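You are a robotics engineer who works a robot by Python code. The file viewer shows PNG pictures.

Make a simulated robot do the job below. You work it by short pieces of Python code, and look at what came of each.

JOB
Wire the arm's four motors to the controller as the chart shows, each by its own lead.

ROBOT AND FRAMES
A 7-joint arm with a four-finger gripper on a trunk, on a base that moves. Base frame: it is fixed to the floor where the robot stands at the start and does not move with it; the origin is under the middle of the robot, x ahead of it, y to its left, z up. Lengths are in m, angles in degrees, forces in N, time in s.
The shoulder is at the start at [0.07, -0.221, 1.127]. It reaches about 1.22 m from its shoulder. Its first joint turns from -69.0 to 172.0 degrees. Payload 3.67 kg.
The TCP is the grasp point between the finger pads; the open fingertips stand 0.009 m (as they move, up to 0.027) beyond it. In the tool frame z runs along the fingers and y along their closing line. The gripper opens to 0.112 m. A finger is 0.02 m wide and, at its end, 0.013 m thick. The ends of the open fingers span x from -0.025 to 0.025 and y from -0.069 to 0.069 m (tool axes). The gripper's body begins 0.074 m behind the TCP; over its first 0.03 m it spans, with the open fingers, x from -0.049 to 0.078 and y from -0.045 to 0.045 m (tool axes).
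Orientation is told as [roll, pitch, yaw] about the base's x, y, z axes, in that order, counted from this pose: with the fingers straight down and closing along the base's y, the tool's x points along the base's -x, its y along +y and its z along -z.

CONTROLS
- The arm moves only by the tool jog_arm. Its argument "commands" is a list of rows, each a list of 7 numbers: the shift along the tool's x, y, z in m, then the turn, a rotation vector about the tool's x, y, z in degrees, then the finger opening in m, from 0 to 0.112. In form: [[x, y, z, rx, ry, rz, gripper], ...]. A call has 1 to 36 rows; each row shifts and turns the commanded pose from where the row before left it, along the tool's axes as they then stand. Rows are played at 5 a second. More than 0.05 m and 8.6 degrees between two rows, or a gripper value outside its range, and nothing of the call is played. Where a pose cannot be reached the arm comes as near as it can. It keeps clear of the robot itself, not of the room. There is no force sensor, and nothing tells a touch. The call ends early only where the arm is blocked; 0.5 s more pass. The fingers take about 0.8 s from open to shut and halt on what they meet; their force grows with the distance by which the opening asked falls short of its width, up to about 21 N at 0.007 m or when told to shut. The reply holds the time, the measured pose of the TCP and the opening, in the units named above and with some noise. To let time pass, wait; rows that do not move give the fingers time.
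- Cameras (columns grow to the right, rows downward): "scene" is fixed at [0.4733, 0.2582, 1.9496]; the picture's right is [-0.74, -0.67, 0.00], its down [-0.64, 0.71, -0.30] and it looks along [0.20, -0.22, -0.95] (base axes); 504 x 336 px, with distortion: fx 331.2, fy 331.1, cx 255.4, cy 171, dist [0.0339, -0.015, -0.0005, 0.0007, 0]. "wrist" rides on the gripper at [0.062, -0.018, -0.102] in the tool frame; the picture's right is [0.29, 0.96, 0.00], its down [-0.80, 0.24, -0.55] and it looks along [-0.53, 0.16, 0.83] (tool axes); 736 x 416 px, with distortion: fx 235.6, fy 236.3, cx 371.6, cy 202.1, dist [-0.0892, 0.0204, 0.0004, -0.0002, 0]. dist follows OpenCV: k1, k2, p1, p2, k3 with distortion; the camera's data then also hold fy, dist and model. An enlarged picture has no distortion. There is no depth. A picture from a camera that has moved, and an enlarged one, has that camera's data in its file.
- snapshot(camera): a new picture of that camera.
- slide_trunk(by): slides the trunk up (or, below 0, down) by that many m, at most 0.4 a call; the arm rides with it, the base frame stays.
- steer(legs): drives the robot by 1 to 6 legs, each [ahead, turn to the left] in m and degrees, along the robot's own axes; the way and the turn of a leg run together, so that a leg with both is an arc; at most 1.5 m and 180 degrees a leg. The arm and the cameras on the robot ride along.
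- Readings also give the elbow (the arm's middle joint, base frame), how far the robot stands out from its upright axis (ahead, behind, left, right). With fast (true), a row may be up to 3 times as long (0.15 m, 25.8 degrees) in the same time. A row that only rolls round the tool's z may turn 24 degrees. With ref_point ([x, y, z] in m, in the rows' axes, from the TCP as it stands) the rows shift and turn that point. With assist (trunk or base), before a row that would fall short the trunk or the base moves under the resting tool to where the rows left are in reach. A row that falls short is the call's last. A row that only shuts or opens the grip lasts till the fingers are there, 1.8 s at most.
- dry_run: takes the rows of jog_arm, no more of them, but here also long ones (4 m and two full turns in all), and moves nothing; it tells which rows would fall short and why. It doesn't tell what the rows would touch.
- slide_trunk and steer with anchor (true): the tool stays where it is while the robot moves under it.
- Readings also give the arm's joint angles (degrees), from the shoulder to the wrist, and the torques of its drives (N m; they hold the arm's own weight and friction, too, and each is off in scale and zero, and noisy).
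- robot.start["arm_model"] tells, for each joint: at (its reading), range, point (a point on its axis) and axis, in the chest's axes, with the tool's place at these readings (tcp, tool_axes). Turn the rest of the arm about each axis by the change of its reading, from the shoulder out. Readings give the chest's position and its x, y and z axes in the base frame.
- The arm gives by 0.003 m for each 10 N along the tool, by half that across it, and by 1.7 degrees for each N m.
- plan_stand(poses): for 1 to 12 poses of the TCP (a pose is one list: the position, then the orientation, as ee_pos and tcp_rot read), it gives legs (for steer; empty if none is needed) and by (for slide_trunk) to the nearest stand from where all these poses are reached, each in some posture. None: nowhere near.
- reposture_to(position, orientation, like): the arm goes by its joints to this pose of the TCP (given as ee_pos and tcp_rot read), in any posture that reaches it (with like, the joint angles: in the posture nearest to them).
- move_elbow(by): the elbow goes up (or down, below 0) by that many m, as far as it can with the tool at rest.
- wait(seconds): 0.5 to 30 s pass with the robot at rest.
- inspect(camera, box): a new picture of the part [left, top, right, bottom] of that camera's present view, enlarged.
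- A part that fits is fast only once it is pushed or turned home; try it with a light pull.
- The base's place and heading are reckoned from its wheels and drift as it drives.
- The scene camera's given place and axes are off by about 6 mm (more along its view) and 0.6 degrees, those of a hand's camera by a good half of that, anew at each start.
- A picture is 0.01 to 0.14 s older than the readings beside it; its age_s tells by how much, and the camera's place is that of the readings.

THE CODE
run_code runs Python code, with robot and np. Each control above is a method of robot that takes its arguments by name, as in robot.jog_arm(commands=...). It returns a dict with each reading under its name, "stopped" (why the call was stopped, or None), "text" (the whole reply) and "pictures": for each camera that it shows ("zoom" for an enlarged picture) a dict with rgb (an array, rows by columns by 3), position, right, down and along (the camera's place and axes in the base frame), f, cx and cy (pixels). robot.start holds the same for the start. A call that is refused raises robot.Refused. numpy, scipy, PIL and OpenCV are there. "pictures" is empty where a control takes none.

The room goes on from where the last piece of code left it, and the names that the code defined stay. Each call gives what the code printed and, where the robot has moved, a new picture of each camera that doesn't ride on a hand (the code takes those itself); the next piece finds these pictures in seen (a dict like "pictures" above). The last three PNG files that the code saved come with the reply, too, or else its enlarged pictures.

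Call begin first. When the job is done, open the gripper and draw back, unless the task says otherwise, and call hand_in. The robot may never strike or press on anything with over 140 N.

Request:
begin()

```text
The code runs in /workdir/runs/start0.
time_s: 0.0
ee_pos: [0.3856, 0.3299, 1.2454]
tcp_rot: [-0.1, 0.0, 0.0]
finger_gap: 0.1119
joint angles: [130.4, -4.5, 96.1, 96.5, 130.2, 87.6, -77.7]
joint torques: [29.4, 14.1, 14.41, -11.03, 0.12, -0.13, 0.08]
elbow: [0.4607, -0.1462, 1.4644]
trunk travel left (down, up): [-0.575, 0.265]
robot x, y, heading: [-0.0001, -0.0002, -0.1]
stands out: [0.551, 0.28, 0.409, 0.3]
chest position: [0.0006, 0.0002, 1.127]
chest axes: [[1.0, 0.0, -0.0001], [0.0, 1.0, 0.0], [0.0001, 0.0, 1.0]]
at 0 s; pictures: scene
```

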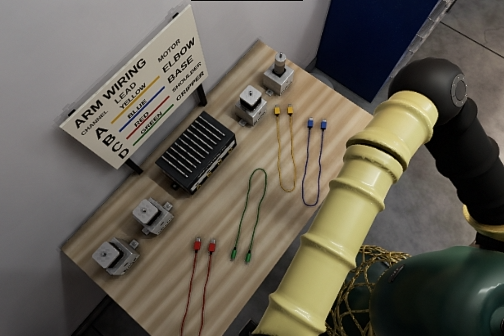

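```python
from PIL import Image
import cv2, json
print({k:v for k,v in robot.start.items() if k not in('pictures','text')})
def save(p,name):
    Image.fromarray(p['rgb']).save(name)
r=robot.inspect(camera='scene',box=[50,0,230,180]); save(r['pictures']['zoom'],'a.png')
print(r['text'])
r=robot.inspect(camera='scene',box=[140,30,350,220]); save(r['pictures']['zoom'],'b.png')
r=robot.snapshot(camera='wrist'); save(r['pictures']['wrist'],'c.png')
print({k:v for k,v in r['pictures']['wrist'].items() if k!='rgb'})
```

```text
{'stopped': None, 'time_s': 0.0, 'ee_pos': [0.3856, 0.3299, 1.2454], 'tcp_rot': [-0.1, 0.0, 0.0], 'finger_gap': 0.1119, 'joint angles': [130.4, -4.5, 96.1, 96.5, 130.2, 87.6, -77.7], 'joint torques': [29.4, 14.1, 14.41, -11.03, 0.12, -0.13, 0.08], 'elbow': [0.4607, -0.1462, 1.4644], 'trunk travel left (down, up)': [-0.575, 0.265], 'robot x, y, heading': [-0.0001, -0.0002, -0.1], 'stands out': [0.551, 0.28, 0.409, 0.3], 'chest position': [0.0006, 0.0002, 1.127], 'chest axes': [[1.0, 0.0, -0.0001], [0.0, 1.0, 0.0], [0.0001, 0.0, 1.0]], 'arm_model': {'at': [130.39, -4.46, 96.11, 96.48, 130.24, 87.59, -77.7], 'range': [[-66.0, 170.0], [-23.0, 147.0], [-147.0, 147.0], [2.0, 144.0], [-164.0, 164.0], [-115.0, 115.0], [-172.0, 172.0]], 'point': [[0.0698, -0.1361, 0.0001], [0.0698, -0.2214, 0.0001], [0.1883, -0.2093, 0.1009], [0.4599, -0.1447, 0.3372], [0.4543, 0.0121, 0.3544], [0.3849, 0.3308, 0.3406], [0.3849, 0.3308, 0.2856]], 'axis': [[0.0, -1.0, 0.0], [0.6481, 0.0, -0.7615], [0.7592, 0.0778, 0.6462], [-0.6381, -0.1062, 0.7626], [-0.2128, 0.9762, -0.0422], [-0.9771, -0.213, -0.0001], [0.0001, -0.0001, -1.0]], 'slides': [False, False, False, False, False, False, False], 'tcp': [0.3849, 0.3307, 0.1191], 'tool_axes': [[-1.0, 0.0, -0.0001], [0.0, 1.0, -0.0001],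 [0.0001, -0.0001, -1.0]]}}
1.86 times; it has an f, cx and cy of its own
{'position': array([0.3219, 0.312 , 1.3488]), 'right': array([-0.2883,  0.9575, -0.0012]), 'down': array([0.798 , 0.241 , 0.5524]), 'along': array([ 0.5292,  0.1582, -0.8336]), 'f': 235.6, 'cx': 371.6, 'cy': 202.1, 'fy': 236.3, 'dist': array([-0.0892,  0.0204,  0.0004, -0.0002,  0.    ]), 'model': 'radial', 'age_s': 0.052}
at 0 s; pictures: a.png, b.png, c.png
```

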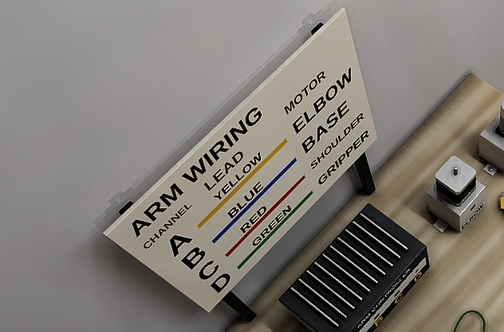

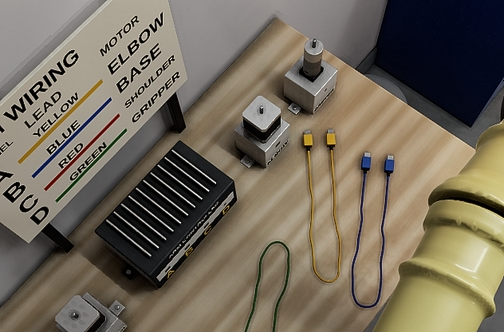

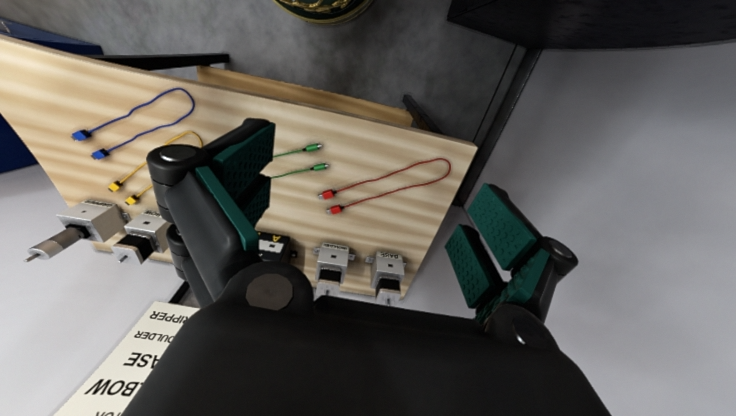

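```python
r=robot.inspect(camera='scene',box=[150,110,260,200]); save(r['pictures']['zoom'],'a.png')
r=robot.inspect(camera='scene',box=[80,185,230,285]); save(r['pictures']['zoom'],'b.png')
r=robot.inspect(camera='wrist',box=[240,130,440,310]); save(r['pictures']['zoom'],'c.png')
print(r['pictures']['zoom']['rgb'].shape)
print({k:v for k,v in robot.start['pictures']['scene'].items() if k!='rgb'})
```

```text
(416, 736, 3)
{'position': array([0.4733, 0.2582, 1.9496]), 'right': array([-0.7441, -0.6681,  0.    ]), 'down': array([-0.6377,  0.7102, -0.2982]), 'along': array([ 0.1992, -0.2219, -0.9545]), 'f': 331.2, 'cx': 255.4, 'cy': 171.0, 'fy': 331.1, 'dist': array([ 0.0339, -0.015 , -0.0005,  0.0007,  0.    ]), 'model': 'radial', 'age_s': 0.088}
at 0 s; pictures: a.png, b.png, c.png
```

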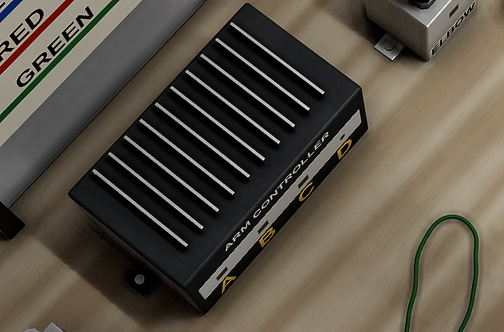

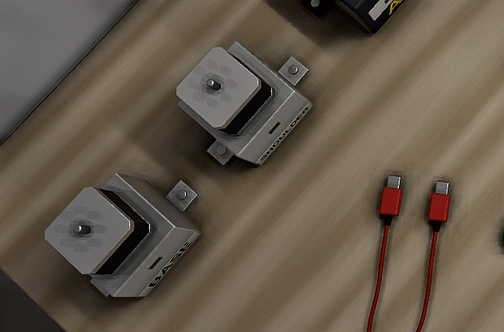

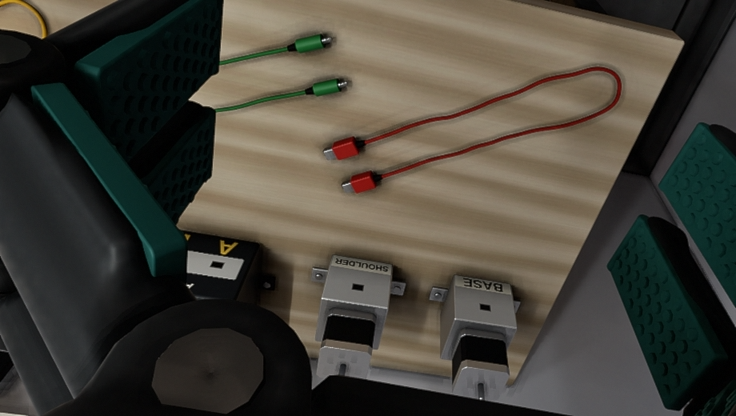

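```python
from scipy.spatial.transform import Rotation as Rot
def ray(p,u,v):
    fy=p.get('fy',p['f'])
    if p.get('dist') is not None:
        K=np.array([[p['f'],0,p['cx']],[0,fy,p['cy']],[0,0,1.]])
        x,y=cv2.undistortPointsIter(np.array([[[u,v]]],float),K,np.array(p['dist'],float),None,None,(3,50,1e-9))[0,0]
    else:
        x,y=(u-p['cx'])/p['f'],(v-p['cy'])/fy
    d=np.array(p['right'])*x+np.array(p['down'])*y+np.array(p['along'])
    return np.array(p['position']),d/np.linalg.norm(d)
def proj(p,X):
    X=np.atleast_2d(np.array(X,float))-p['position']
    c=np.stack([X@p['right'],X@p['down'],X@p['along']],1)
    x=c[:,0]/c[:,2];y=c[:,1]/c[:,2]
    if p.get('dist') is not None:
        k1,k2,p1,p2,k3=p['dist'];r2=x*x+y*y
        f=1+k1*r2+k2*r2**2+k3*r2**3
        x,y=x*f+2*p1*x*y+p2*(r2+2*x*x),y*f+p1*(r2+2*y*y)+2*p2*x*y
    return np.stack([x*p['f']+p['cx'],y*p.get('fy',p['f'])+p['cy']],1)
def tri(obs):
    A=np.zeros((3,3));b=np.zeros(3);R=[]
    for p,u,v in obs:
        o,d=ray(p,u,v);M=np.eye(3)-np.outer(d,d);A+=M;b+=M@o;R.append((o,M))
    X=np.linalg.solve(A,b)
    return X,[float(np.linalg.norm(M@(X-o))) for o,M in R]
def onz(p,u,v,z):
    o,d=ray(p,u,v);return o+d*(z-o[2])/d[2]
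def onx(p,u,v,x):
    o,d=ray(p,u,v);return o+d*(x-o[0])/d[0]
np.set_printoptions(precision=4,suppress=True,linewidth=160)
S0=robot.start['pictures']['scene']
W0=robot.snapshot(camera='wrist')['pictures']['wrist']
for n,a,b in [('red1',(197.5,244),(334,210)),('red2',(212,245),(327,195)),('blue1',(310,123),(98,155)),('blue2',(323.5,124),(80,136)),('y1',(277,110),(131,200)),('y2',(290,110),(115,186)),('g1',(233.5,254),(319,167)),('g2',(248.5,256),(313,147)),('corner',(61,250),(405,297))]:
    print(n,*tri([(S0,*a),(W0,*b)]))
```

```text
red1 [0.6727 0.3158 0.8735] [0.0038502264115456665, 0.0038502264115457354]
red2 [0.6373 0.2891 0.8688] [0.005520659341245524, 0.005520659341245506]
blue1 [ 0.6774 -0.2503  0.8739] [0.006239744846091652, 0.0062397448460916275]
blue2 [ 0.6411 -0.2818  0.868 ] [0.007106763579351098, 0.007106763579350876]
y1 [ 0.7996 -0.2121  0.8689] [0.006778989427895851, 0.006778989427895753]
y2 [ 0.7651 -0.2441  0.8679] [0.006897023115181025, 0.006897023115181141]
g1 [0.5667 0.261  0.8751] [0.002966431439278636, 0.002966431439278614]
g2 [0.5291 0.2362 0.8622] [0.005697019601522312, 0.005697019601522324]
corner [0.9854 0.6243 0.8534] [0.008662545907793749, 0.008662545907793818]
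at 0 s; pictures: none, as the robot has not moved
```

```python
R0=np.diag([-1.,1,-1])
def Rm(rpy): return Rot.from_euler('xyz',rpy,degrees=True).as_matrix()@R0
def rpy(R): return Rot.from_matrix(R@R0).as_euler('xyz',degrees=True)
class St: pass
st=St(); st.p=np.array(robot.start['ee_pos']); st.R=Rm(robot.start['tcp_rot']); st.g=0.112; st.last=robot.start
def upd(r):
    st.last=r; st.mp=np.array(r['ee_pos']); st.mR=Rm(r['tcp_rot']); st.gap=r['finger_gap']
upd(robot.start)
def rows_to(p0,Ra,p1,Rb,g,step=0.04,astep=7.5):
    rv=Rot.from_matrix(Ra.T@Rb).as_rotvec()
    n=max(1,int(np.ceil(max(np.linalg.norm(p1-p0)/step,np.degrees(np.linalg.norm(rv))/astep)-1e-9)))
    rows=[];R=Ra.copy()
    for i in range(n):
        rows.append(list(R.T@(p1-p0)/n)+list(np.degrees(rv)/n)+[g])
        R=R@Rot.from_rotvec(rv/n).as_matrix()
    return [[float(x) for x in r] for r in rows]
def show(r):
    print('t',r['time_s'],'pos',r['ee_pos'],'rot',r['tcp_rot'],'gap',r['finger_gap'],'stop',r['stopped'],'q',r['joint angles'])
def go(p=None,o=None,g=None,step=0.04,astep=7.5,quiet=False,**kw):
    p1=st.p.copy() if p is None else np.array(p,float)
    Rb=st.R.copy() if o is None else (Rm(o) if np.ndim(o)==1 else np.array(o))
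    if g is not None: st.g=g
    rows=rows_to(st.p,st.R,p1,Rb,st.g,step,astep)
    for i in range(0,len(rows),36):
        r=robot.jog_arm(commands=rows[i:i+36],**kw); upd(r)
        if r['stopped']: break
    if r['stopped']:
        print('STOPPED',r['text']); st.p=st.mp.copy(); st.R=st.mR.copy()
    else:
        st.p=p1; st.R=Rb
    if not quiet: show(r)
    return r
def dry(p,o):
    rows=rows_to(st.p,st.R,np.array(p,float),Rm(o),st.g,0.2,40)
    print(robot.dry_run(commands=rows)['text'])
def snap(name=None,cam='wrist'):
    r=robot.snapshot(camera=cam); p=r['pictures'][cam]
    if 'ee_pos' in r: upd(r)
    p['tp']=st.mp.copy(); p['tR']=st.mR.copy()
    if name: save(p,name)
    return p
def zoom(box,name=None,cam='wrist'):
    r=robot.inspect(camera=cam,box=[int(b) for b in box]); p=r['pictures']['zoom']
    p['tp']=st.mp.copy(); p['tR']=st.mR.copy()
    if name: save(p,name)
    return p
dry([0.66,0.3,1.05],[0,0,0])
r=go([0.62,0.33,1.10],[0,0,0])
print(r['text'])
W1=snap('a.png')
```

```text
every row is in reach
t 1.9 pos [0.6191, 0.3311, 1.0962] rot [0.0, 0.2, 0.1] gap 0.1119 stop None q [115.5, -4.7, 82.6, 82.4, 116.9, 84.7, -96.0]
time_s: 1.9
ee_pos: [0.6191, 0.3311, 1.0962]
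tcp_rot: [0.0, 0.2, 0.1]
finger_gap: 0.1119
joint angles: [115.5, -4.7, 82.6, 82.4, 116.9, 84.7, -96.0]
joint torques: [41.82, 9.53, 16.16, -7.23, 0.0, -0.04, 0.14]
elbow: [0.536, -0.1445, 1.3438]
joints allow a turn about the tool's z of: [190.0, -80.0]
trunk travel left (down, up): [-0.575, 0.265]
robot x, y, heading: [-0.0001, -0.0002, -0.1]
stands out: [0.668, 0.28, 0.409, 0.3]
chest position: [0.0004, 0.0002, 1.1271]
chest axes: [[1.0, 0.0, 0.0], [0.0, 1.0, 0.0], [0.0, 0.0, 1.0]]
at 2 s; pictures: scene, a.png
```

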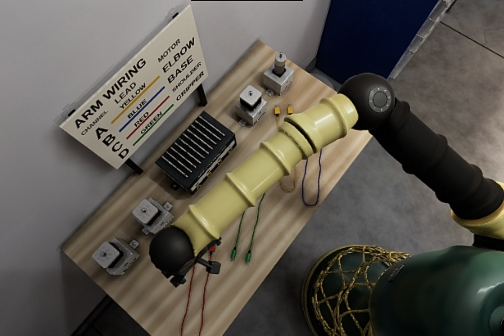

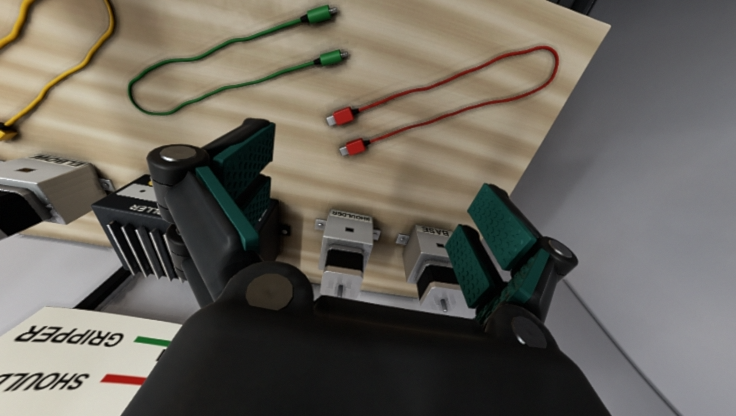

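```python
r=robot.wait(seconds=0.5); upd(r); show(r)
r=go([0.72,0.37,1.0],[0,0,0]); r=robot.wait(seconds=0.5); upd(r); show(r)
W2=snap('a.png')
Z2a=zoom([280,150,480,290],'b.png')
Z2b=zoom([250,0,450,120],'c.png')
```

```text
t 2.4 pos [0.6181, 0.3305, 1.0955] rot [0.0, 0.1, 0.0] gap 0.1119 stop None q [115.7, -4.6, 82.6, 82.4, 116.8, 84.6, -95.9]
t 3.7 pos [0.7171, 0.3704, 0.9991] rot [-0.1, 0.3, 0.0] gap 0.1119 stop None q [107.4, -12.0, 76.9, 64.9, 112.9, 82.9, -106.5]
t 4.2 pos [0.7184, 0.3698, 0.9999] rot [0.0, 0.0, -0.1] gap 0.1119 stop None q [107.5, -11.9, 76.9, 65.2, 112.8, 82.6, -106.4]
at 4 s; pictures: scene, a.png, b.png, c.png
```

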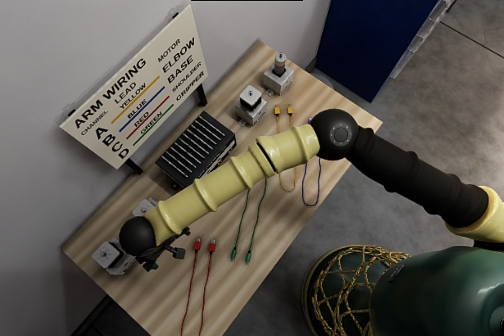

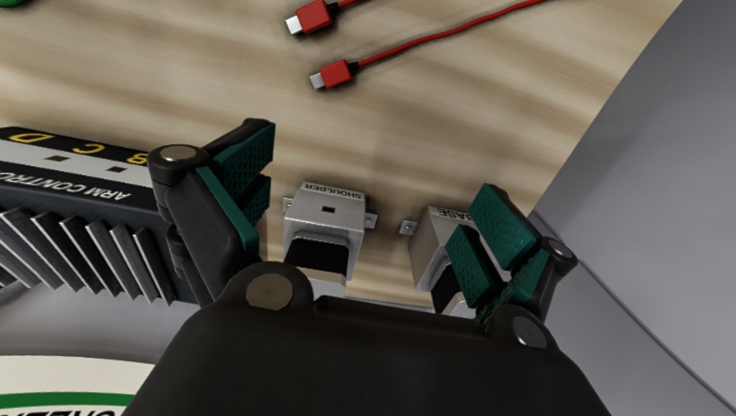

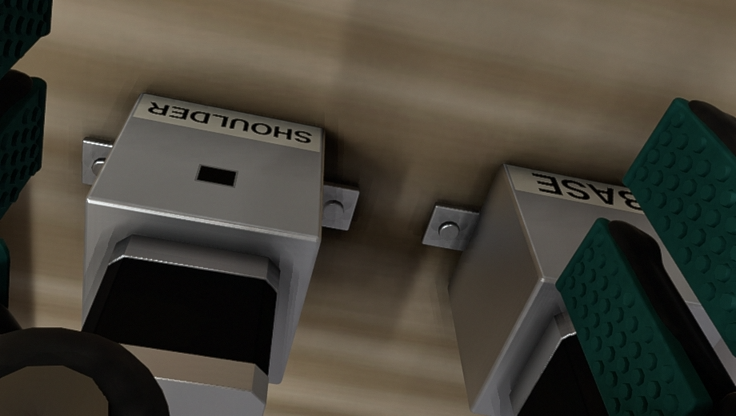

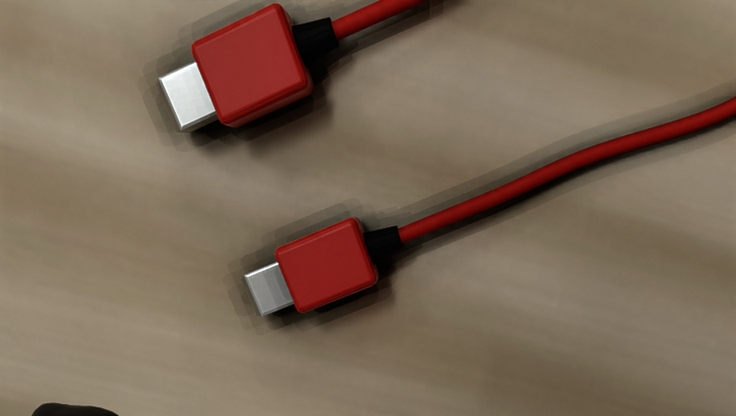

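```python
def settle(t=0.6):
    r=robot.wait(seconds=t); upd(r); return r
V={}
go([0.70,0.44,1.0],[0,-25,0]); settle(); V['a']=snap('a.png')
V['az']=zoom([270,90,470,230],'b.png')
go([0.70,0.30,1.0],[0,-25,0]); settle(); V['b']=snap('c.png')
```

```text
t 5.4 pos [0.6982, 0.4406, 1.002] rot [0.2, -25.1, 0.2] gap 0.1119 stop None q [115.2, -19.4, 70.7, 71.3, 96.5, 71.6, -90.4]
t 7.2 pos [0.6996, 0.3044, 0.9994] rot [0.4, -25.1, -0.1] gap 0.1119 stop None q [118.7, -5.1, 68.2, 90.8, 93.5, 67.7, -85.4]
at 8 s; pictures: scene, a.png, b.png, c.png
```

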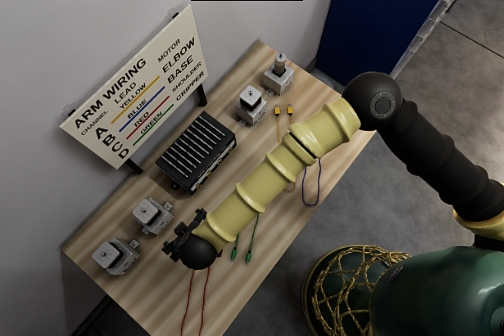

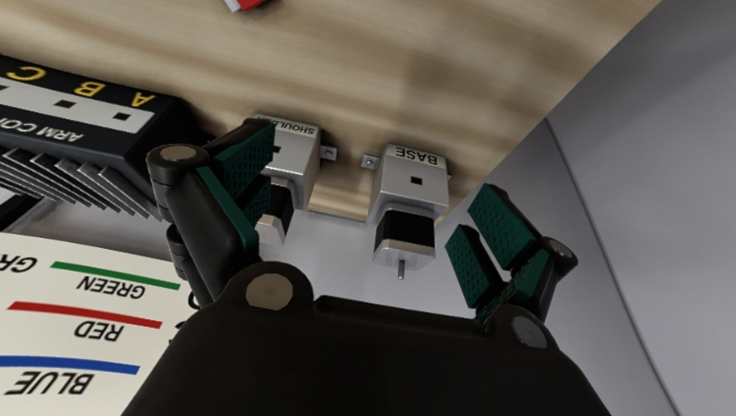

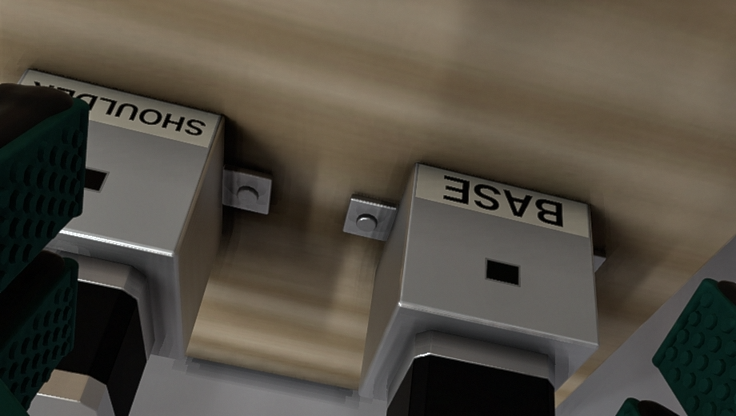

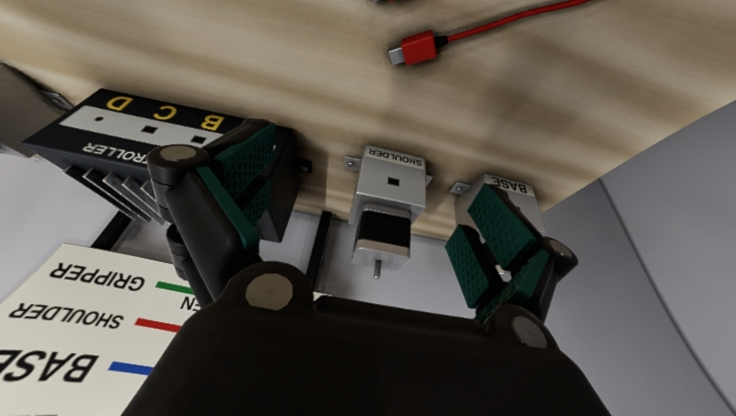

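```python
V['bz']=zoom([320,120,470,220])
go([0.70,0.10,1.0],[0,-25,0]); settle(); V['c']=snap('a.png')
V['cz']=zoom([270,100,470,220],'b.png')
go([0.70,0.0,1.0],[0,-25,0]); settle(); V['d']=snap(); V['dz']=zoom([270,100,470,220],'c.png')
```

```text
t 9.2 pos [0.7007, 0.1015, 0.9996] rot [0.3, -25.1, -0.1] gap 0.1119 stop None q [122.9, 15.7, 62.6, 110.7, 88.2, 63.5, -86.3]
t 10.8 pos [0.7012, 0.0037, 0.9987] rot [0.4, -25.0, -0.1] gap 0.1119 stop None q [124.5, 26.0, 59.2, 116.9, 85.6, 62.3, -90.2]
at 11 s; pictures: scene, a.png, b.png, c.png
```

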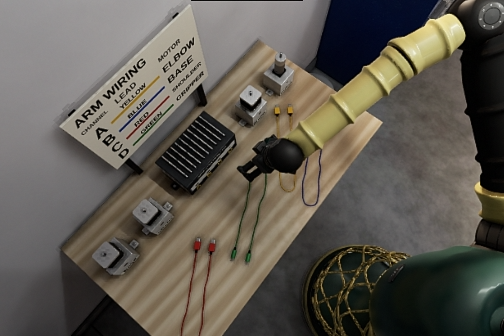

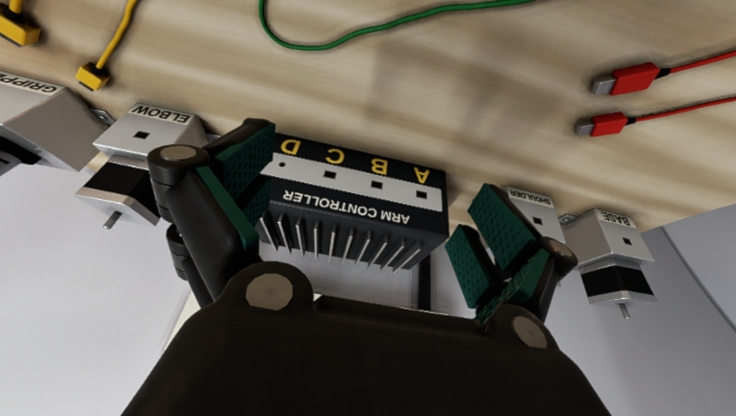

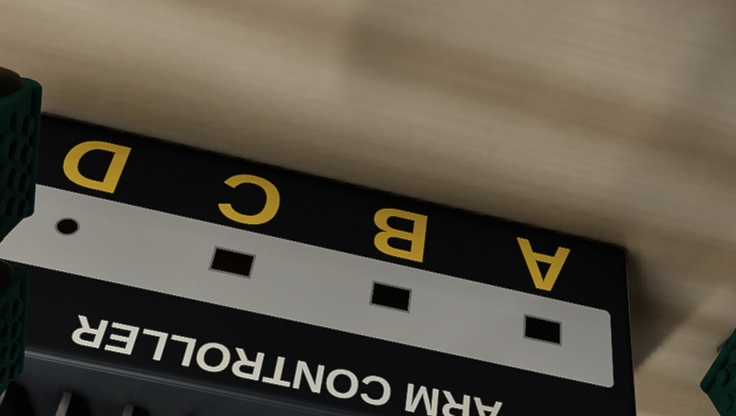

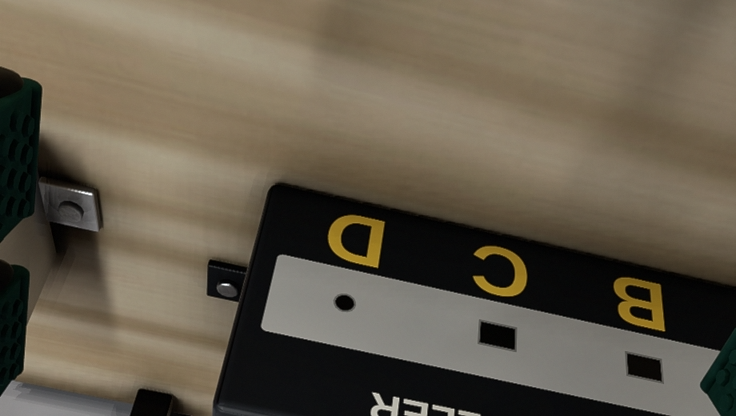

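```python
go([0.70,-0.17,1.0],[0,-25,0]); settle(); V['e']=snap('a.png')
V['ez']=zoom([270,100,470,220],'b.png')
go([0.70,-0.30,1.0],[0,-25,0]); settle(); V['f']=snap(); V['fz']=zoom([270,100,470,220],'c.png')
```

```text
t 12.9 pos [0.7005, -0.1694, 0.9992] rot [0.1, -25.1, -0.1] gap 0.1119 stop None q [129.4, 44.9, 52.0, 122.8, 83.5, 61.2, -103.8]
t 14.9 pos [0.6977, -0.3011, 0.9995] rot [0.2, -25.1, -0.2] gap 0.1119 stop None q [132.8, 59.7, 47.9, 122.7, 83.0, 62.8, -118.5]
at 16 s; pictures: scene, a.png, b.png, c.png
```

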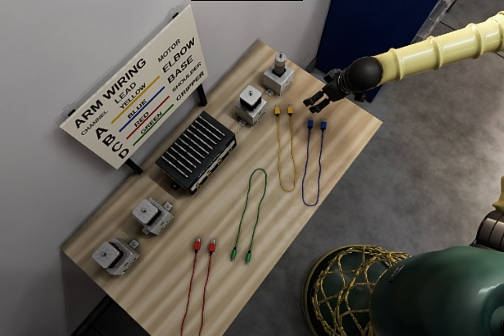

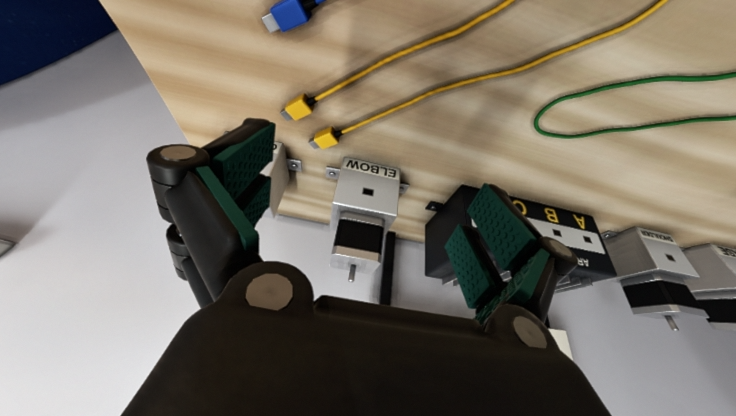

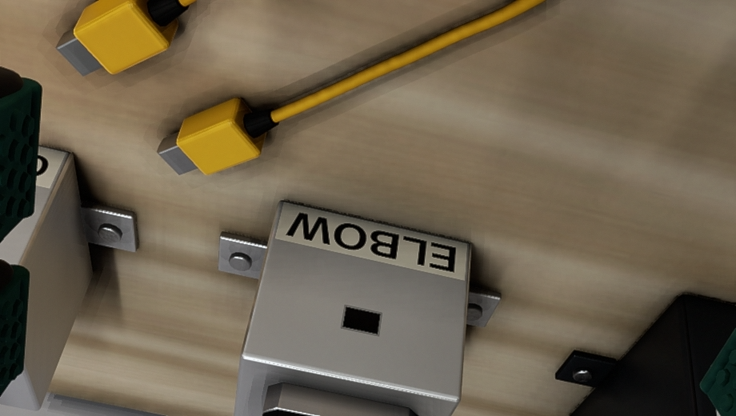

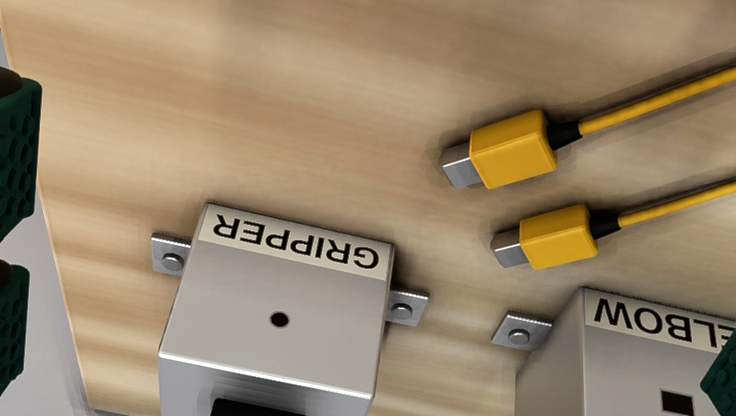

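```python
print({k:v for k,v in V['cz'].items() if k!='rgb'})
print({k:v for k,v in V['c'].items() if k!='rgb'})
P=[]
for i in range(8):
    p=snap(); P.append(np.r_[p['tp'],rpy(p['tR']),p['position'],p['along'],p['right']])
P=np.array(P);print(P)
for n,obs in [('B',[(V['cz'],390.5,297.5),(V['dz'],644,367.5)]),('C',[(V['cz'],232,262),(V['dz'],497,335)]),('D',[(V['cz'],67,226.5),(V['dz'],345,302.5)]),
   ('base',[(V['az'],503,272),(V['c'],627,241)]),('sh',[(Z2a,216,175.5),(V['b'],393,181.5),(V['c'],538,220.5)]),('el',[(V['ez'],362,320),(V['fz'],677,403),(V['c'],142,135)])]:
    print(n,*tri(obs))
```

```text
{'position': array([0.5998, 0.0815, 1.066 ]), 'right': array([-0.258 ,  0.9586, -0.1208]), 'down': array([0.4892, 0.2374, 0.8393]), 'along': array([ 0.8332,  0.1574, -0.5302]), 'f': 794.5, 'cx': 373.4, 'cy': 354.7, 'age_s': 0.046, 'tp': array([0.6999, 0.1015, 1.0007]), 'tR': array([[-0.907 ,  0.0028,  0.421 ],
       [ 0.0032,  1.    ,  0.0003],
       [-0.421 ,  0.0016, -0.907 ]])}
{'position': array([0.5998, 0.0815, 1.066 ]), 'right': array([-0.258 ,  0.9586, -0.1208]), 'down': array([0.4892, 0.2374, 0.8393]), 'along': array([ 0.8332,  0.1574, -0.5302]), 'f': 235.6, 'cx': 371.6, 'cy': 202.1, 'fy': 236.3, 'dist': array([-0.0892,  0.0204,  0.0004, -0.0002,  0.    ]), 'model': 'radial', 'age_s': 0.046, 'tp': array([0.6999, 0.1015, 1.0007]), 'tR': array([[-0.907 ,  0.0028,  0.421 ],
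       [ 0.0032,  1.    ,  0.0003],
       [-0.421 ,  0.0016, -0.907 ]])}
[[  0.6974  -0.3015   0.9996   0.1    -25.1     -0.2      0.5972  -0.3202   1.0665   0.8322   0.1587  -0.5312  -0.2595   0.9582  -0.1205]
 [  0.6974  -0.3015   0.9996   0.1    -25.1     -0.2      0.5972  -0.3202   1.0665   0.8322   0.1587  -0.5312  -0.2595   0.9582  -0.1205]
 [  0.6974  -0.3015   0.9996   0.1    -25.1     -0.2      0.5972  -0.3202   1.0665   0.8322   0.1587  -0.5312  -0.2595   0.9582  -0.1205]
 [  0.6974  -0.3015   0.9996   0.1    -25.1     -0.2      0.5972  -0.3202   1.0665   0.8322   0.1587  -0.5312  -0.2595   0.9582  -0.1205]
 [  0.6974  -0.3015   0.9996   0.1    -25.1     -0.2      0.5972  -0.3202   1.0665   0.8322   0.1587  -0.5312  -0.2595   0.9582  -0.1205]
 [  0.6974  -0.3015   0.9996   0.1    -25.1     -0.2      0.5972  -0.3202   1.0665   0.8322   0.1587  -0.5312  -0.2595   0.9582  -0.1205]
 [  0.6974  -0.3015   0.9996   0.1    -25.1     -0.2      0.5972  -0.3202   1.0665   0.8322   0.1587  -0.5312  -0.2595   0.9582  -0.1205]
 [  0.6974  -0.3015   0.9996   0.1    -25.1     -0.2      0.5972  -0.3202   1.0665   0.8322   0.1587  -0.5312  -0.2595   0.9582  -0.1205]]
B [0.8163 0.1255 0.9037] [0.0001775376080634531, 0.00017753760806371255]
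C [0.8203 0.0705 0.9031] [0.00015350999172733306, 0.00015350999172737955]
D [0.8239 0.0157 0.9033] [0.00018481059455977363, 0.0001848105945595704]
base [0.7974 0.5098 0.8995] [0.001181546366626816, 0.0011815463666271517]
sh [0.8067 0.3495 0.8997] [0.0007937073542344644, 0.0014328078150548141, 0.0007400205460161625]
el [ 0.8377 -0.1498  0.9008] [0.0005505203454251986, 0.0004269288659324176, 0.00041398347765919164]
at 16 s; pictures: none, as the robot has not moved
```

```python
P=[]
for i in range(10):
    settle(0.5); p=snap(); P.append(np.r_[p['tp'],rpy(p['tR']),p['position'],p['along'],p['right'],st.last['joint angles']])
P=np.array(P);print(P[:,:15]);print(P[:,15:]);print(P.std(0))
```

```text
[[  0.6975  -0.3013   0.9996   0.1    -25.1     -0.2      0.5973  -0.32     1.0665   0.8322   0.1588  -0.5313  -0.2597   0.9581  -0.1205]
 [  0.6975  -0.3013   0.9995   0.1    -25.1     -0.2      0.5972  -0.32     1.0665   0.8322   0.1588  -0.5313  -0.2597   0.9581  -0.1205]
 [  0.6975  -0.3013   0.9996   0.1    -25.1     -0.2      0.5972  -0.32     1.0665   0.8322   0.1588  -0.5313  -0.2597   0.9582  -0.1204]
 [  0.6975  -0.3013   0.9996   0.1    -25.1     -0.2      0.5972  -0.32     1.0665   0.8322   0.1588  -0.5313  -0.2597   0.9582  -0.1204]
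 [  0.6975  -0.3013   0.9996   0.1    -25.1     -0.2      0.5972  -0.32     1.0665   0.8322   0.1588  -0.5312  -0.2597   0.9582  -0.1205]
 [  0.6975  -0.3013   0.9996   0.1    -25.1     -0.2      0.5972  -0.32     1.0665   0.8322   0.1588  -0.5313  -0.2597   0.9582  -0.1205]
 [  0.6975  -0.3013   0.9996   0.1    -25.1     -0.2      0.5972  -0.3201   1.0665   0.8322   0.1588  -0.5313  -0.2597   0.9582  -0.1205]
 [  0.6975  -0.3013   0.9996   0.1    -25.1     -0.2      0.5972  -0.3201   1.0665   0.8322   0.1588  -0.5313  -0.2597   0.9582  -0.1205]
 [  0.6975  -0.3013   0.9996   0.1    -25.1     -0.2      0.5972  -0.32     1.0665   0.8322   0.1588  -0.5313  -0.2597   0.9582  -0.1204]
 [  0.6975  -0.3013   0.9996   0.1    -25.1     -0.2      0.5972  -0.32     1.0665   0.8322   0.1589  -0.5313  -0.2597   0.9582  -0.1204]]
[[ 132.9   59.7   47.9  122.8   83.    62.9 -118.4]
 [ 132.9   59.7   47.9  122.8   83.    62.9 -118.4]
 [ 132.9   59.7   47.9  122.7   83.    62.9 -118.4]
 [ 132.9   59.7   47.9  122.8   83.    62.9 -118.4]
 [ 132.9   59.7   47.9  122.8   83.    62.9 -118.4]
 [ 132.9   59.7   47.9  122.8   83.    62.9 -118.4]
 [ 132.9   59.7   47.9  122.7   83.    62.9 -118.4]
 [ 132.9   59.7   47.9  122.7   83.    62.9 -118.4]
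 [ 132.9   59.7   47.9  122.7   83.    62.9 -118.4]
 [ 132.9   59.7   47.9  122.8   83.    62.9 -118.4]]
[0.    0.    0.    0.    0.    0.    0.    0.    0.    0.    0.    0.    0.    0.    0.    0.    0.    0.    0.049 0.    0.    0.   ]
at 21 s; pictures: scene
```

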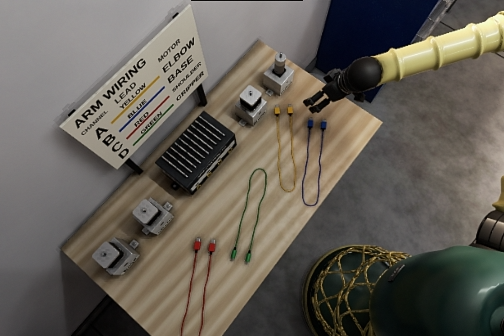

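```python
def camR(p): return np.stack([p['right'],p['down'],p['along']],1)
for k,p in list(V.items())+[('W1',W1),('W2',W2)]:
    if k.endswith('z'): continue
    Rc=p['tR'].T@camR(p)
    print(k,p['tR'].T@(p['position']-p['tp']),Rot.from_matrix(Rc).as_euler('xyz',degrees=True))
```

```text
a [ 0.0606 -0.0179 -0.1018] [-33.7545   0.0082  73.346 ]
b [ 0.0626 -0.0164 -0.1051] [-33.7006   0.08    73.2085]
c [ 0.0632 -0.0202 -0.1014] [-33.7248  -0.0695  73.2688]
d [ 0.0635 -0.0183 -0.1011] [-33.5313   0.1172  73.2156]
e [ 0.0624 -0.0178 -0.103 ] [-33.4276   0.0253  73.2053]
f [ 0.0623 -0.0189 -0.1031] [-33.474    0.0454  73.1949]
W1 [ 0.0645 -0.0197 -0.1004] [-33.6762  -0.0209  73.2596]
W2 [ 0.0635 -0.0184 -0.1024] [-33.6014   0.134   73.0839]
at 21 s; pictures: none, as the robot has not moved
```

```python
SK={'base':[0.7974,0.5098,0.900],'sh':[0.8067,0.3495,0.900],'A':[0.8125,0.1803,0.903],'B':[0.8163,0.1255,0.903],'C':[0.8203,0.0705,0.903],'D':[0.8239,0.0157,0.903],'el':[0.8377,-0.1498,0.901]}
SK['gr']=list(onz(V['fz'],280,319.5,0.901)); print(SK['gr'])
SK={k:np.array(v) for k,v in SK.items()}
# mask of the open gripper in the wrist picture
gm=np.zeros((416,736),np.uint8)
cv2.fillPoly(gm,[np.array([(120,416),(150,360),(190,310),(165,230),(143,155),(160,140),(205,143),(245,113),(278,118),(275,205),(260,260),(300,262),(320,292),(470,315),(440,245),(460,220),(465,205),(485,180),(545,230),(582,250),(555,330),(625,416)])],1)
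def look(p,X,w=122,name=None):
    u,v=proj(p,X)[0]; h=w*416/736
    l=int(np.clip(u-w/2,0,736-w)); t=int(np.clip(v-h/2,0,416-h))
    return zoom([l,t,l+w,t+int(h)],name)
def visible(p,X,m=8):
    if (X-p['position'])@p['along']<0.03: return False
    u,v=proj(p,X)[0]
    if not(15<u<720 and 12<v<404): return False
    return gm[max(0,int(v)-m):int(v)+m,max(0,int(u)-m):int(u)+m].max()==0
CAL=[]
def calshot():
    settle(0.8); p=snap(); d={'p':p,'z':{}}
    for k,X in SK.items():
        if visible(p,X) and np.linalg.norm(X-p['position'])<0.42: d['z'][k]=look(p,X)
    CAL.append(d); print(list(d['z']))
calshot()
for p_,o_ in [([0.76,-0.28,0.97],[0,-25,4]),([0.76,-0.15,0.97],[0,-10,4]),([0.74,-0.10,0.97],[0,-30,35]),([0.75,-0.0,0.96],[0,-30,-30]),([0.76,0.04,0.96],[0,-15,4]),([0.72,0.06,1.05],[0,10,4]),([0.75,0.12,0.95],[0,-40,4])]:
    go(p_,o_); calshot()
save(CAL[-1]['p'],'a.png'); save(CAL[-1]['z']['B'],'b.png')
```

```text
[np.float64(0.8483525638673528), np.float64(-0.309595101700781), np.float64(0.901)]
['gr']
t 22.9 pos [0.7576, -0.2806, 0.9709] rot [0.0, -25.2, 3.9] gap 0.1119 stop None q [127.3, 53.5, 48.2, 115.2, 83.4, 56.7, -122.9]
['gr']
t 25.0 pos [0.7614, -0.1518, 0.9705] rot [0.1, -10.1, 4.1] gap 0.1119 stop None q [122.3, 37.8, 54.3, 106.2, 102.5, 64.4, -124.0]
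['A', 'el']
t 27.3 pos [0.7405, -0.0991, 0.9702] rot [0.0, -29.9, 34.9] gap 0.1119 stop None q [120.8, 43.5, 56.4, 117.3, 85.1, 46.0, -139.4]
['C', 'D']
t 30.4 pos [0.7497, 0.0024, 0.9595] rot [0.1, -29.9, -30.4] gap 0.1119 stop None q [119.2, 18.5, 58.6, 108.1, 82.6, 74.7, -62.4]
['A', 'B', 'D']
t 32.5 pos [0.7598, 0.0403, 0.9607] rot [0.2, -14.9, 4.1] gap 0.1119 stop None q [114.0, 22.5, 65.4, 102.3, 94.5, 66.6, -106.9]
['sh', 'B', 'C', 'D', 'el']
t 34.6 pos [0.7172, 0.0588, 1.0506] rot [0.2, 9.9, 4.1] gap 0.1119 stop None q [114.2, 19.4, 73.0, 90.7, 121.7, 86.5, -118.8]
['A', 'B', 'C', 'D']
t 37.3 pos [0.7479, 0.121, 0.9486] rot [0.0, -39.6, 3.8] gap 0.1119 stop None q [117.3, 13.0, 59.7, 110.4, 64.2, 62.3, -76.3]
['sh', 'A', 'B', 'C']
at 38 s; pictures: scene, a.png, b.png
```

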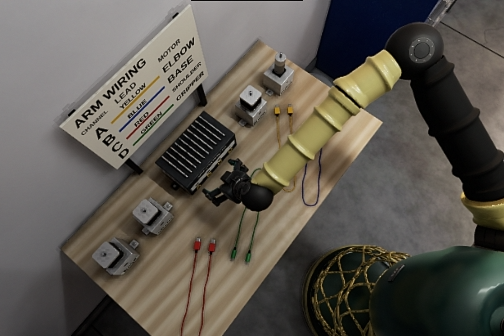

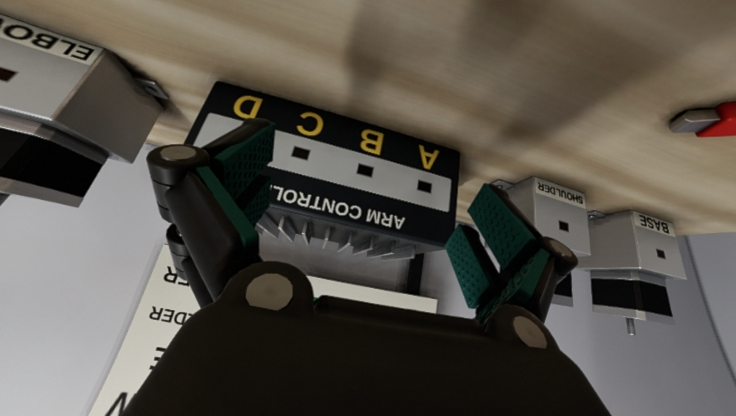

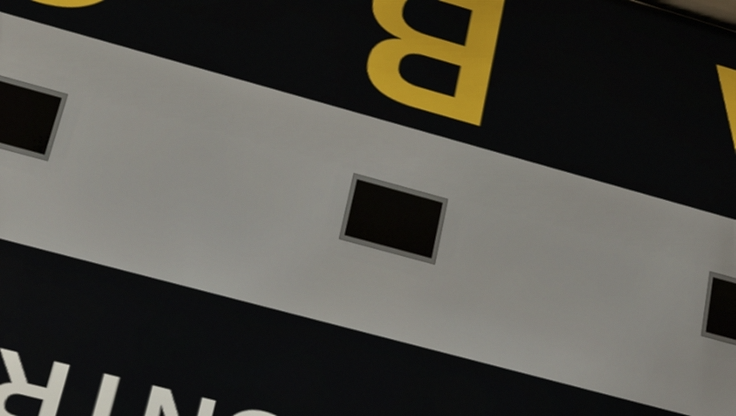

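```python
for p_,o_ in [([0.75,0.17,0.96],[0,-15,4]),([0.73,0.20,0.97],[0,-25,-35]),([0.73,0.25,0.97],[0,-25,35]),([0.74,0.34,0.96],[0,-20,4]),([0.73,0.43,0.98],[15,-20,4]),([0.735,0.50,0.96],[0,-20,4]),([0.66,0.42,0.96],[0,-35,4])]:
    go(p_,o_); calshot()
def rect(p,C,yaw,w=0.04,h=0.03,res=0.0001):
    # upright view on the front plane; columns grow toward -y (as seen from the robot), rows downward
    t=np.array([np.sin(np.radians(yaw)),-np.cos(np.radians(yaw)),0]);dn=np.array([0,0,-1.])
    a=(np.arange(int(w/res))-int(w/res)/2+.5)*res;b=(np.arange(int(h/res))-int(h/res)/2+.5)*res
    A,B=np.meshgrid(a,b);X=C+A[...,None]*t+B[...,None]*dn
    uv=proj(p,X.reshape(-1,3)).reshape(A.shape+(2,)).astype(np.float32)
    return cv2.remap(p['rgb'],uv[...,0],uv[...,1],cv2.INTER_LINEAR,borderValue=(255,0,255)),X
from scipy import ndimage as ndi
def sockdet(p,C,yaw=4):
    im,X=rect(p,C,yaw,0.036,0.024); g=im.astype(float).mean(2)
    g=ndi.gaussian_filter(g,1)
    bg=np.percentile(g,65); lo=np.percentile(g,1)
    m=g<lo+(bg-lo)*0.4
    lab,n=ndi.label(m); best=None
    for i in range(1,n+1):
        mm=lab==i
        if mm[0].any() or mm[-1].any() or mm[:,0].any() or mm[:,-1].any() or mm.sum()<1200: continue
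        if best is None or mm.sum()>best.sum(): best=mm
    if best is None: return None,im
    best=ndi.binary_fill_holes(best)
    c=X[best].mean(0); ys,xs=np.nonzero(best)
    return (proj(p,c)[0],c,xs.std()*12**.5*0.1,ys.std()*12**.5*0.1),im
OBS=[];ims=[]
for i,d in enumerate(CAL):
    for k,z in d['z'].items():
        o,im=sockdet(z,SK[k]); ims.append(cv2.resize(im,(180,120)))
        if o is not None: OBS.append((i,k,z,o[0])); print(i,k,o[1],round(o[2],2),round(o[3],2))
        else: print(i,k,'none')
while len(ims)%7: ims.append(ims[0]*0)
Image.fromarray(np.vstack([np.hstack(ims[i:i+7]) for i in range(0,len(ims),7)])).save('a.png')
```

```text
t 39.4 pos [0.7504, 0.1727, 0.9603] rot [-0.2, -14.9, 4.1] gap 0.1119 stop None q [113.3, 8.9, 67.1, 93.8, 97.6, 67.1, -102.2]
['base', 'A', 'B']
t 41.8 pos [0.7308, 0.1998, 0.9719] rot [0.0, -25.2, -35.3] gap 0.1119 stop None q [118.8, -2.0, 62.2, 90.8, 98.1, 76.3, -58.4]
['sh', 'A', 'B', 'C']
t 45.1 pos [0.7292, 0.2518, 0.9702] rot [0.3, -25.1, 35.1] gap 0.1119 stop None q [113.0, 7.0, 68.8, 96.8, 90.0, 54.7, -123.1]
['sh', 'A', 'B']
t 47.3 pos [0.741, 0.3416, 0.9603] rot [0.0, -19.9, 3.7] gap 0.1119 stop None q [112.6, -8.9, 67.8, 79.1, 97.5, 67.1, -97.6]
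['sh', 'B']
t 49.2 pos [0.7296, 0.4314, 0.9816] rot [15.0, -20.0, 3.9] gap 0.1119 stop None q [109.0, -11.1, 73.4, 75.0, 96.1, 57.7, -99.0]
['base']
t 51.5 pos [0.7332, 0.4919, 0.9658] rot [1.6, -20.0, 3.9] gap 0.1119 stop None q [99.8, -23.4, 82.4, 56.0, 84.7, 79.0, -103.3]
['base']
t 53.4 pos [0.6576, 0.4154, 0.9599] rot [2.3, -35.1, 3.3] gap 0.1119 stop None q [105.8, -13.1, 77.3, 87.7, 70.4, 77.3, -78.2]
['base', 'A', 'B']
0 gr [ 0.8484 -0.3099  0.901 ] 5.72 5.58
1 gr [ 0.8483 -0.3087  0.9006] 5.75 5.6
2 A [0.8128 0.1756 0.9031] 12.57 8.8
2 el [ 0.8376 -0.1487  0.8995] 13.04 8.94
3 C [0.8201 0.0732 0.9014] 12.94 8.99
3 D [0.8238 0.0173 0.9015] 5.74 5.64
4 A [0.8126 0.1782 0.9026] 12.79 8.89
4 B [0.8164 0.1235 0.9027] 12.8 8.85
4 D [0.824  0.0138 0.9029] 5.7 5.55
5 sh [0.8065 0.3517 0.8984] 12.89 9.09
5 B [0.8163 0.1249 0.903 ] 12.71 8.87
5 C [0.8203 0.0705 0.9027] 12.8 8.84
5 D [0.8239 0.0158 0.9027] 5.67 5.52
5 el [ 0.8377 -0.1499  0.8999] 12.99 8.99
6 A [0.8124 0.1813 0.9035] 12.73 8.78
6 B [0.8162 0.1267 0.9032] 12.77 8.81
6 C [0.8202 0.0721 0.9024] 12.78 8.84
6 D [0.8238 0.0172 0.9026] 5.66 5.54
7 sh [0.8065 0.3524 0.9   ] 13.0 9.01
7 A [0.8123 0.1829 0.9027] 12.83 8.97
7 B [0.8161 0.1282 0.9027] 12.82 8.89
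7 C [0.8201 0.0734 0.9026] 12.89 8.98
8 base [0.7972 0.5127 0.8989] 12.98 9.09
8 A [0.8123 0.1827 0.9055] 12.59 8.76
8 B [0.8161 0.1288 0.9054] 12.63 8.72
9 sh [0.8069 0.3465 0.9006] 13.1 9.1
9 A [0.8124 0.1816 0.9053] 12.78 8.88
9 B [0.8162 0.1267 0.9053] 12.78 8.85
9 C [0.8202 0.0717 0.9052] 12.84 8.81
10 sh [0.8062 0.3562 0.8995] 13.18 9.15
10 A [0.812  0.1872 0.9039] 12.89 8.89
10 B [0.8158 0.1322 0.9038] 12.89 8.89
11 sh [0.8067 0.3492 0.9014] 13.0 9.01
11 B [0.8158 0.1333 0.9059] 12.7 8.8
12 base [0.7974 0.5095 0.9006] 13.1 9.04
13 base [0.7974 0.51   0.8982] 13.21 9.12
14 base [0.7974 0.5099 0.9007] 13.14 9.09
14 A [0.812  0.1868 0.9045] 12.79 8.87
14 B [0.8159 0.1317 0.9046] 12.89 8.9
at 54 s; pictures: scene, a.png
```

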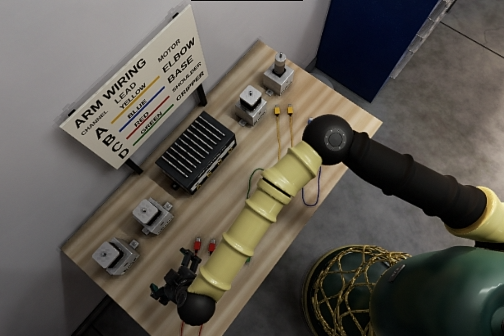

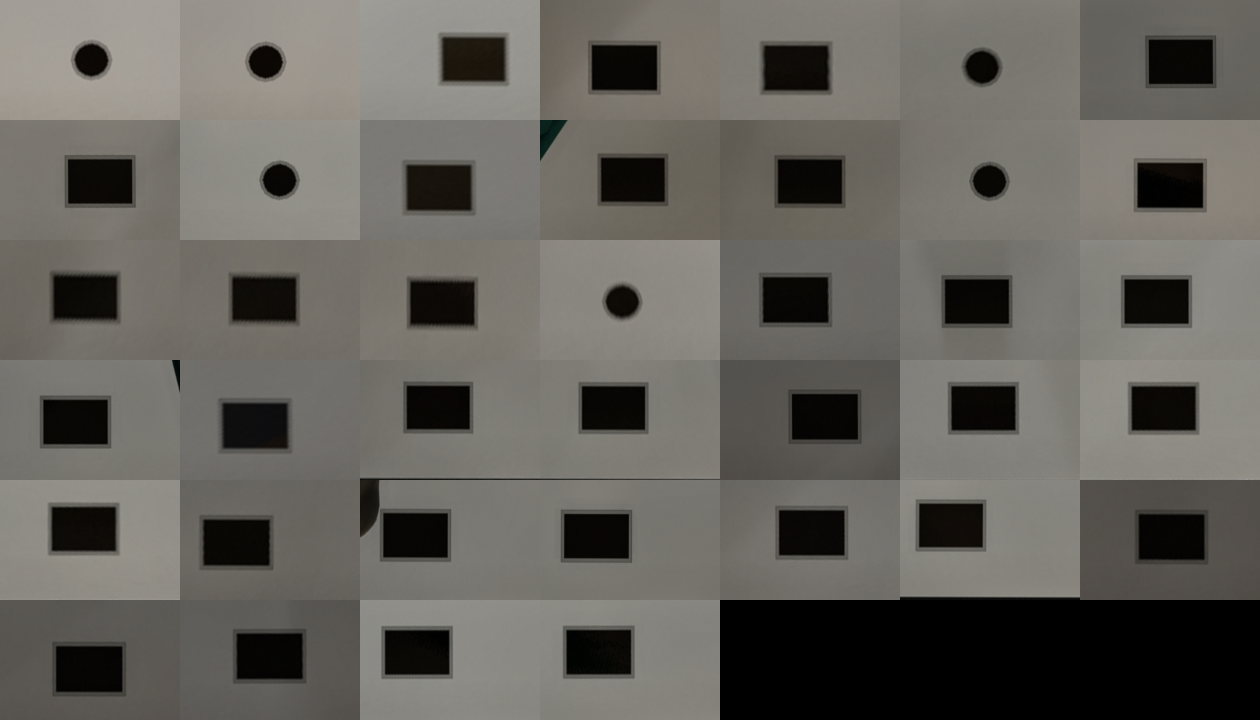

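```python
from scipy.optimize import least_squares
keys=list(SK)
Rc0=Rot.from_euler('xyz',[-33.6,0.04,73.22],degrees=True).as_matrix(); tc0=np.array([0.062,-0.018,-0.102])
def withpose(p,pos,R):
    q=dict(p); q['position']=pos; q['right'],q['down'],q['along']=R[:,0],R[:,1],R[:,2]; return q
def orth(R):
    U,_,Vt=np.linalg.svd(R); return U@Vt
def corr(p,x,mode):
    if mode=='cam': R=orth(camR(p)); pos=p['position']
    else: R=p['tR']@Rc0; pos=p['tp']+p['tR']@tc0
    return withpose(p,pos+R@x[:3],R@Rot.from_rotvec(x[3:6]).as_matrix())
def res(x,mode):
    out=[]
    for i,k,z,uv in OBS:
        q=corr(z,x,mode); X=x[6+3*keys.index(k):9+3*keys.index(k)]
        d=(X-q['position'])@q['along']
        out+=list((proj(q,X)[0]-uv)/z['f']*d*1000)
    return np.array(out)
FIT={}
for mode in('cam','tcp'):
    x0=np.r_[np.zeros(6),np.concatenate([SK[k] for k in keys])]
    s=least_squares(res,x0,args=(mode,),x_scale=0.001); FIT[mode]=s
    print(mode,'rms mm',np.sqrt((s.fun**2).mean()),'t',s.x[:3]*1000,'r',np.degrees(s.x[3:6]))
    for j,k in enumerate(keys): print(k,s.x[6+3*j:9+3*j])
    print(np.round(s.fun.reshape(-1,2),2).T)
```

```text
cam rms mm 0.5480481019795808 t [-0.2346 -5.7158 -3.6375] r [0.0288 0.0042 0.2478]
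base [0.7902 0.5065 0.8985]
sh [0.8006 0.3475 0.8984]
A [0.8104 0.1817 0.8984]
B [0.8139 0.1258 0.8983]
C [0.8176 0.0698 0.8977]
D [0.8213 0.0137 0.8973]
el [ 0.8304 -0.1515  0.8985]
gr [ 0.8481 -0.3116  0.8938]
[[ 0.29 -0.29  0.16  0.08  0.23  0.3   0.05 -0.06 -0.55  0.19  0.75  0.54  0.53 -0.08 -0.5  -0.31 -0.39 -0.32 -0.18 -0.28 -0.62 -1.07 -0.02  0.76  0.5  -0.46
  -0.06  0.09  0.37 -0.57 -0.31 -0.63  1.01  0.89  0.38 -0.62  0.19  0.22 -0.19]
 [-0.21  0.2  -0.47 -0.4   0.21 -0.03  0.52  0.42 -0.29  0.22  0.47  0.22  0.14  0.39  0.48  0.53  0.57  0.48  0.99  1.    0.94  0.37 -1.1  -0.72 -0.8  -0.37
  -0.84 -0.92 -1.35 -0.61 -0.52 -0.72 -0.28 -0.4  -0.5   1.09  0.53  0.42  0.33]]
tcp rms mm 0.4137167202896951 t [-0.9242 -3.5201 -4.764 ] r [ 0.     -0.1589  0.1247]
base [0.7922 0.5065 0.8994]
sh [0.8014 0.3464 0.9004]
A [0.8117 0.1812 0.9004]
B [0.8153 0.1253 0.9004]
C [0.8198 0.0692 0.8999]
D [0.8241 0.0135 0.899 ]
el [ 0.8331 -0.1523  0.9013]
gr [ 0.8427 -0.3123  0.9015]
[[-0.02  0.02 -0.51 -0.05  0.46  0.24  0.37 -0.3  -0.98  0.47  0.36 -0.22  0.28  0.05  0.65  0.71  0.21  0.54 -0.93 -0.54 -0.61 -0.9  -0.09 -0.29 -0.56  0.51
   0.16  0.19  0.55  0.22  0.37  0.3  -0.3   0.21  0.6   0.07 -0.55 -0.4  -0.3 ]
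 [ 0.01 -0.01 -0.32  0.24  0.48 -0.04  0.5   0.53  0.29 -0.27 -0.65 -0.57 -0.69 -0.24  0.16  0.19  0.73  0.93 -0.02 -0.02 -0.03 -0.13  0.55  0.18  0.09 -0.06
  -0.42 -0.47 -0.39 -0.24  0.    0.07  0.08  0.37 -0.14 -0.05 -0.49 -0.11 -0.04]]
at 54 s; pictures: none, as the robot has not moved
```

```python
def corr(p,x,mode):
    Ra=orth(camR(p)); pa=p['position']; Rb=p['tR']@Rc0; pb=p['tp']+p['tR']@tc0
    w={'cam':(0,0),'tcp':(1,1)}.get(mode,mode)
    pos=pa+(pb-pa)*w[0]; R=Ra@Rot.from_rotvec(Rot.from_matrix(Ra.T@Rb).as_rotvec()*w[1]).as_matrix()
    return withpose(p,pos+R@x[:3],R@Rot.from_rotvec(x[3:6]).as_matrix())
for mode in[(.3,.3),(.5,.5),(.7,.7),(1,0),(0.5,0),(1.3,1.3)]:
    s=least_squares(res,x0,args=(mode,),x_scale=0.001); FIT[mode]=s
    print(mode,'rms mm',np.sqrt((s.fun**2).mean()),'t',s.x[:3]*1000,'r',np.degrees(s.x[3:6]))
def sync():
    st.p=st.mp.copy(); st.R=st.mR.copy()
settle(); sync()
go([0.64,0.30,0.98],[0,0,0],g=0.02); settle(1.0); show(st.last)
F1=snap('a.png'); zoom([270,130,470,300],'b.png')
p=proj(S0,st.mp)[0]; zoom([p[0]-45,p[1]-30,p[0]+45,p[1]+30],'c.png',cam='scene')
```

```text
(0.3, 0.3) rms mm 0.41528521840830146 t [-0.44   -5.0635 -3.9739] r [ 0.0188 -0.045   0.2109]
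(0.5, 0.5) rms mm 0.3600708949900757 t [-0.5776 -4.6255 -4.1989] r [ 0.0128 -0.0777  0.1863]
(0.7, 0.7) rms mm 0.3475558655998047 t [-0.7158 -4.1852 -4.4245] r [ 0.0073 -0.1103  0.1617]
(1, 0) rms mm 0.43353452597398934 t [-0.6749 -4.7542 -4.7613] r [-0.0709 -0.0985  0.0971]
(0.5, 0) rms mm 0.37407758698581506 t [-0.4538 -5.2409 -4.1991] r [-0.0221 -0.0474  0.1724]
(1.3, 1.3) rms mm 0.5457896473522993 t [-1.1339 -2.8495 -5.1047] r [-0.0061 -0.2072  0.0878]
t 56.2 pos [0.6423, 0.2993, 0.98] rot [-0.2, -0.1, 0.2] gap 0.0194 stop None q [100.3, -0.8, 86.9, 86.9, 100.3, 87.6, -93.0]
t 57.2 pos [0.6412, 0.2986, 0.9809] rot [-0.1, -0.1, 0.2] gap 0.0194 stop None q [100.3, -0.7, 86.9, 87.0, 100.3, 87.6, -93.0]
at 57 s; pictures: scene, a.png, b.png, c.png
```

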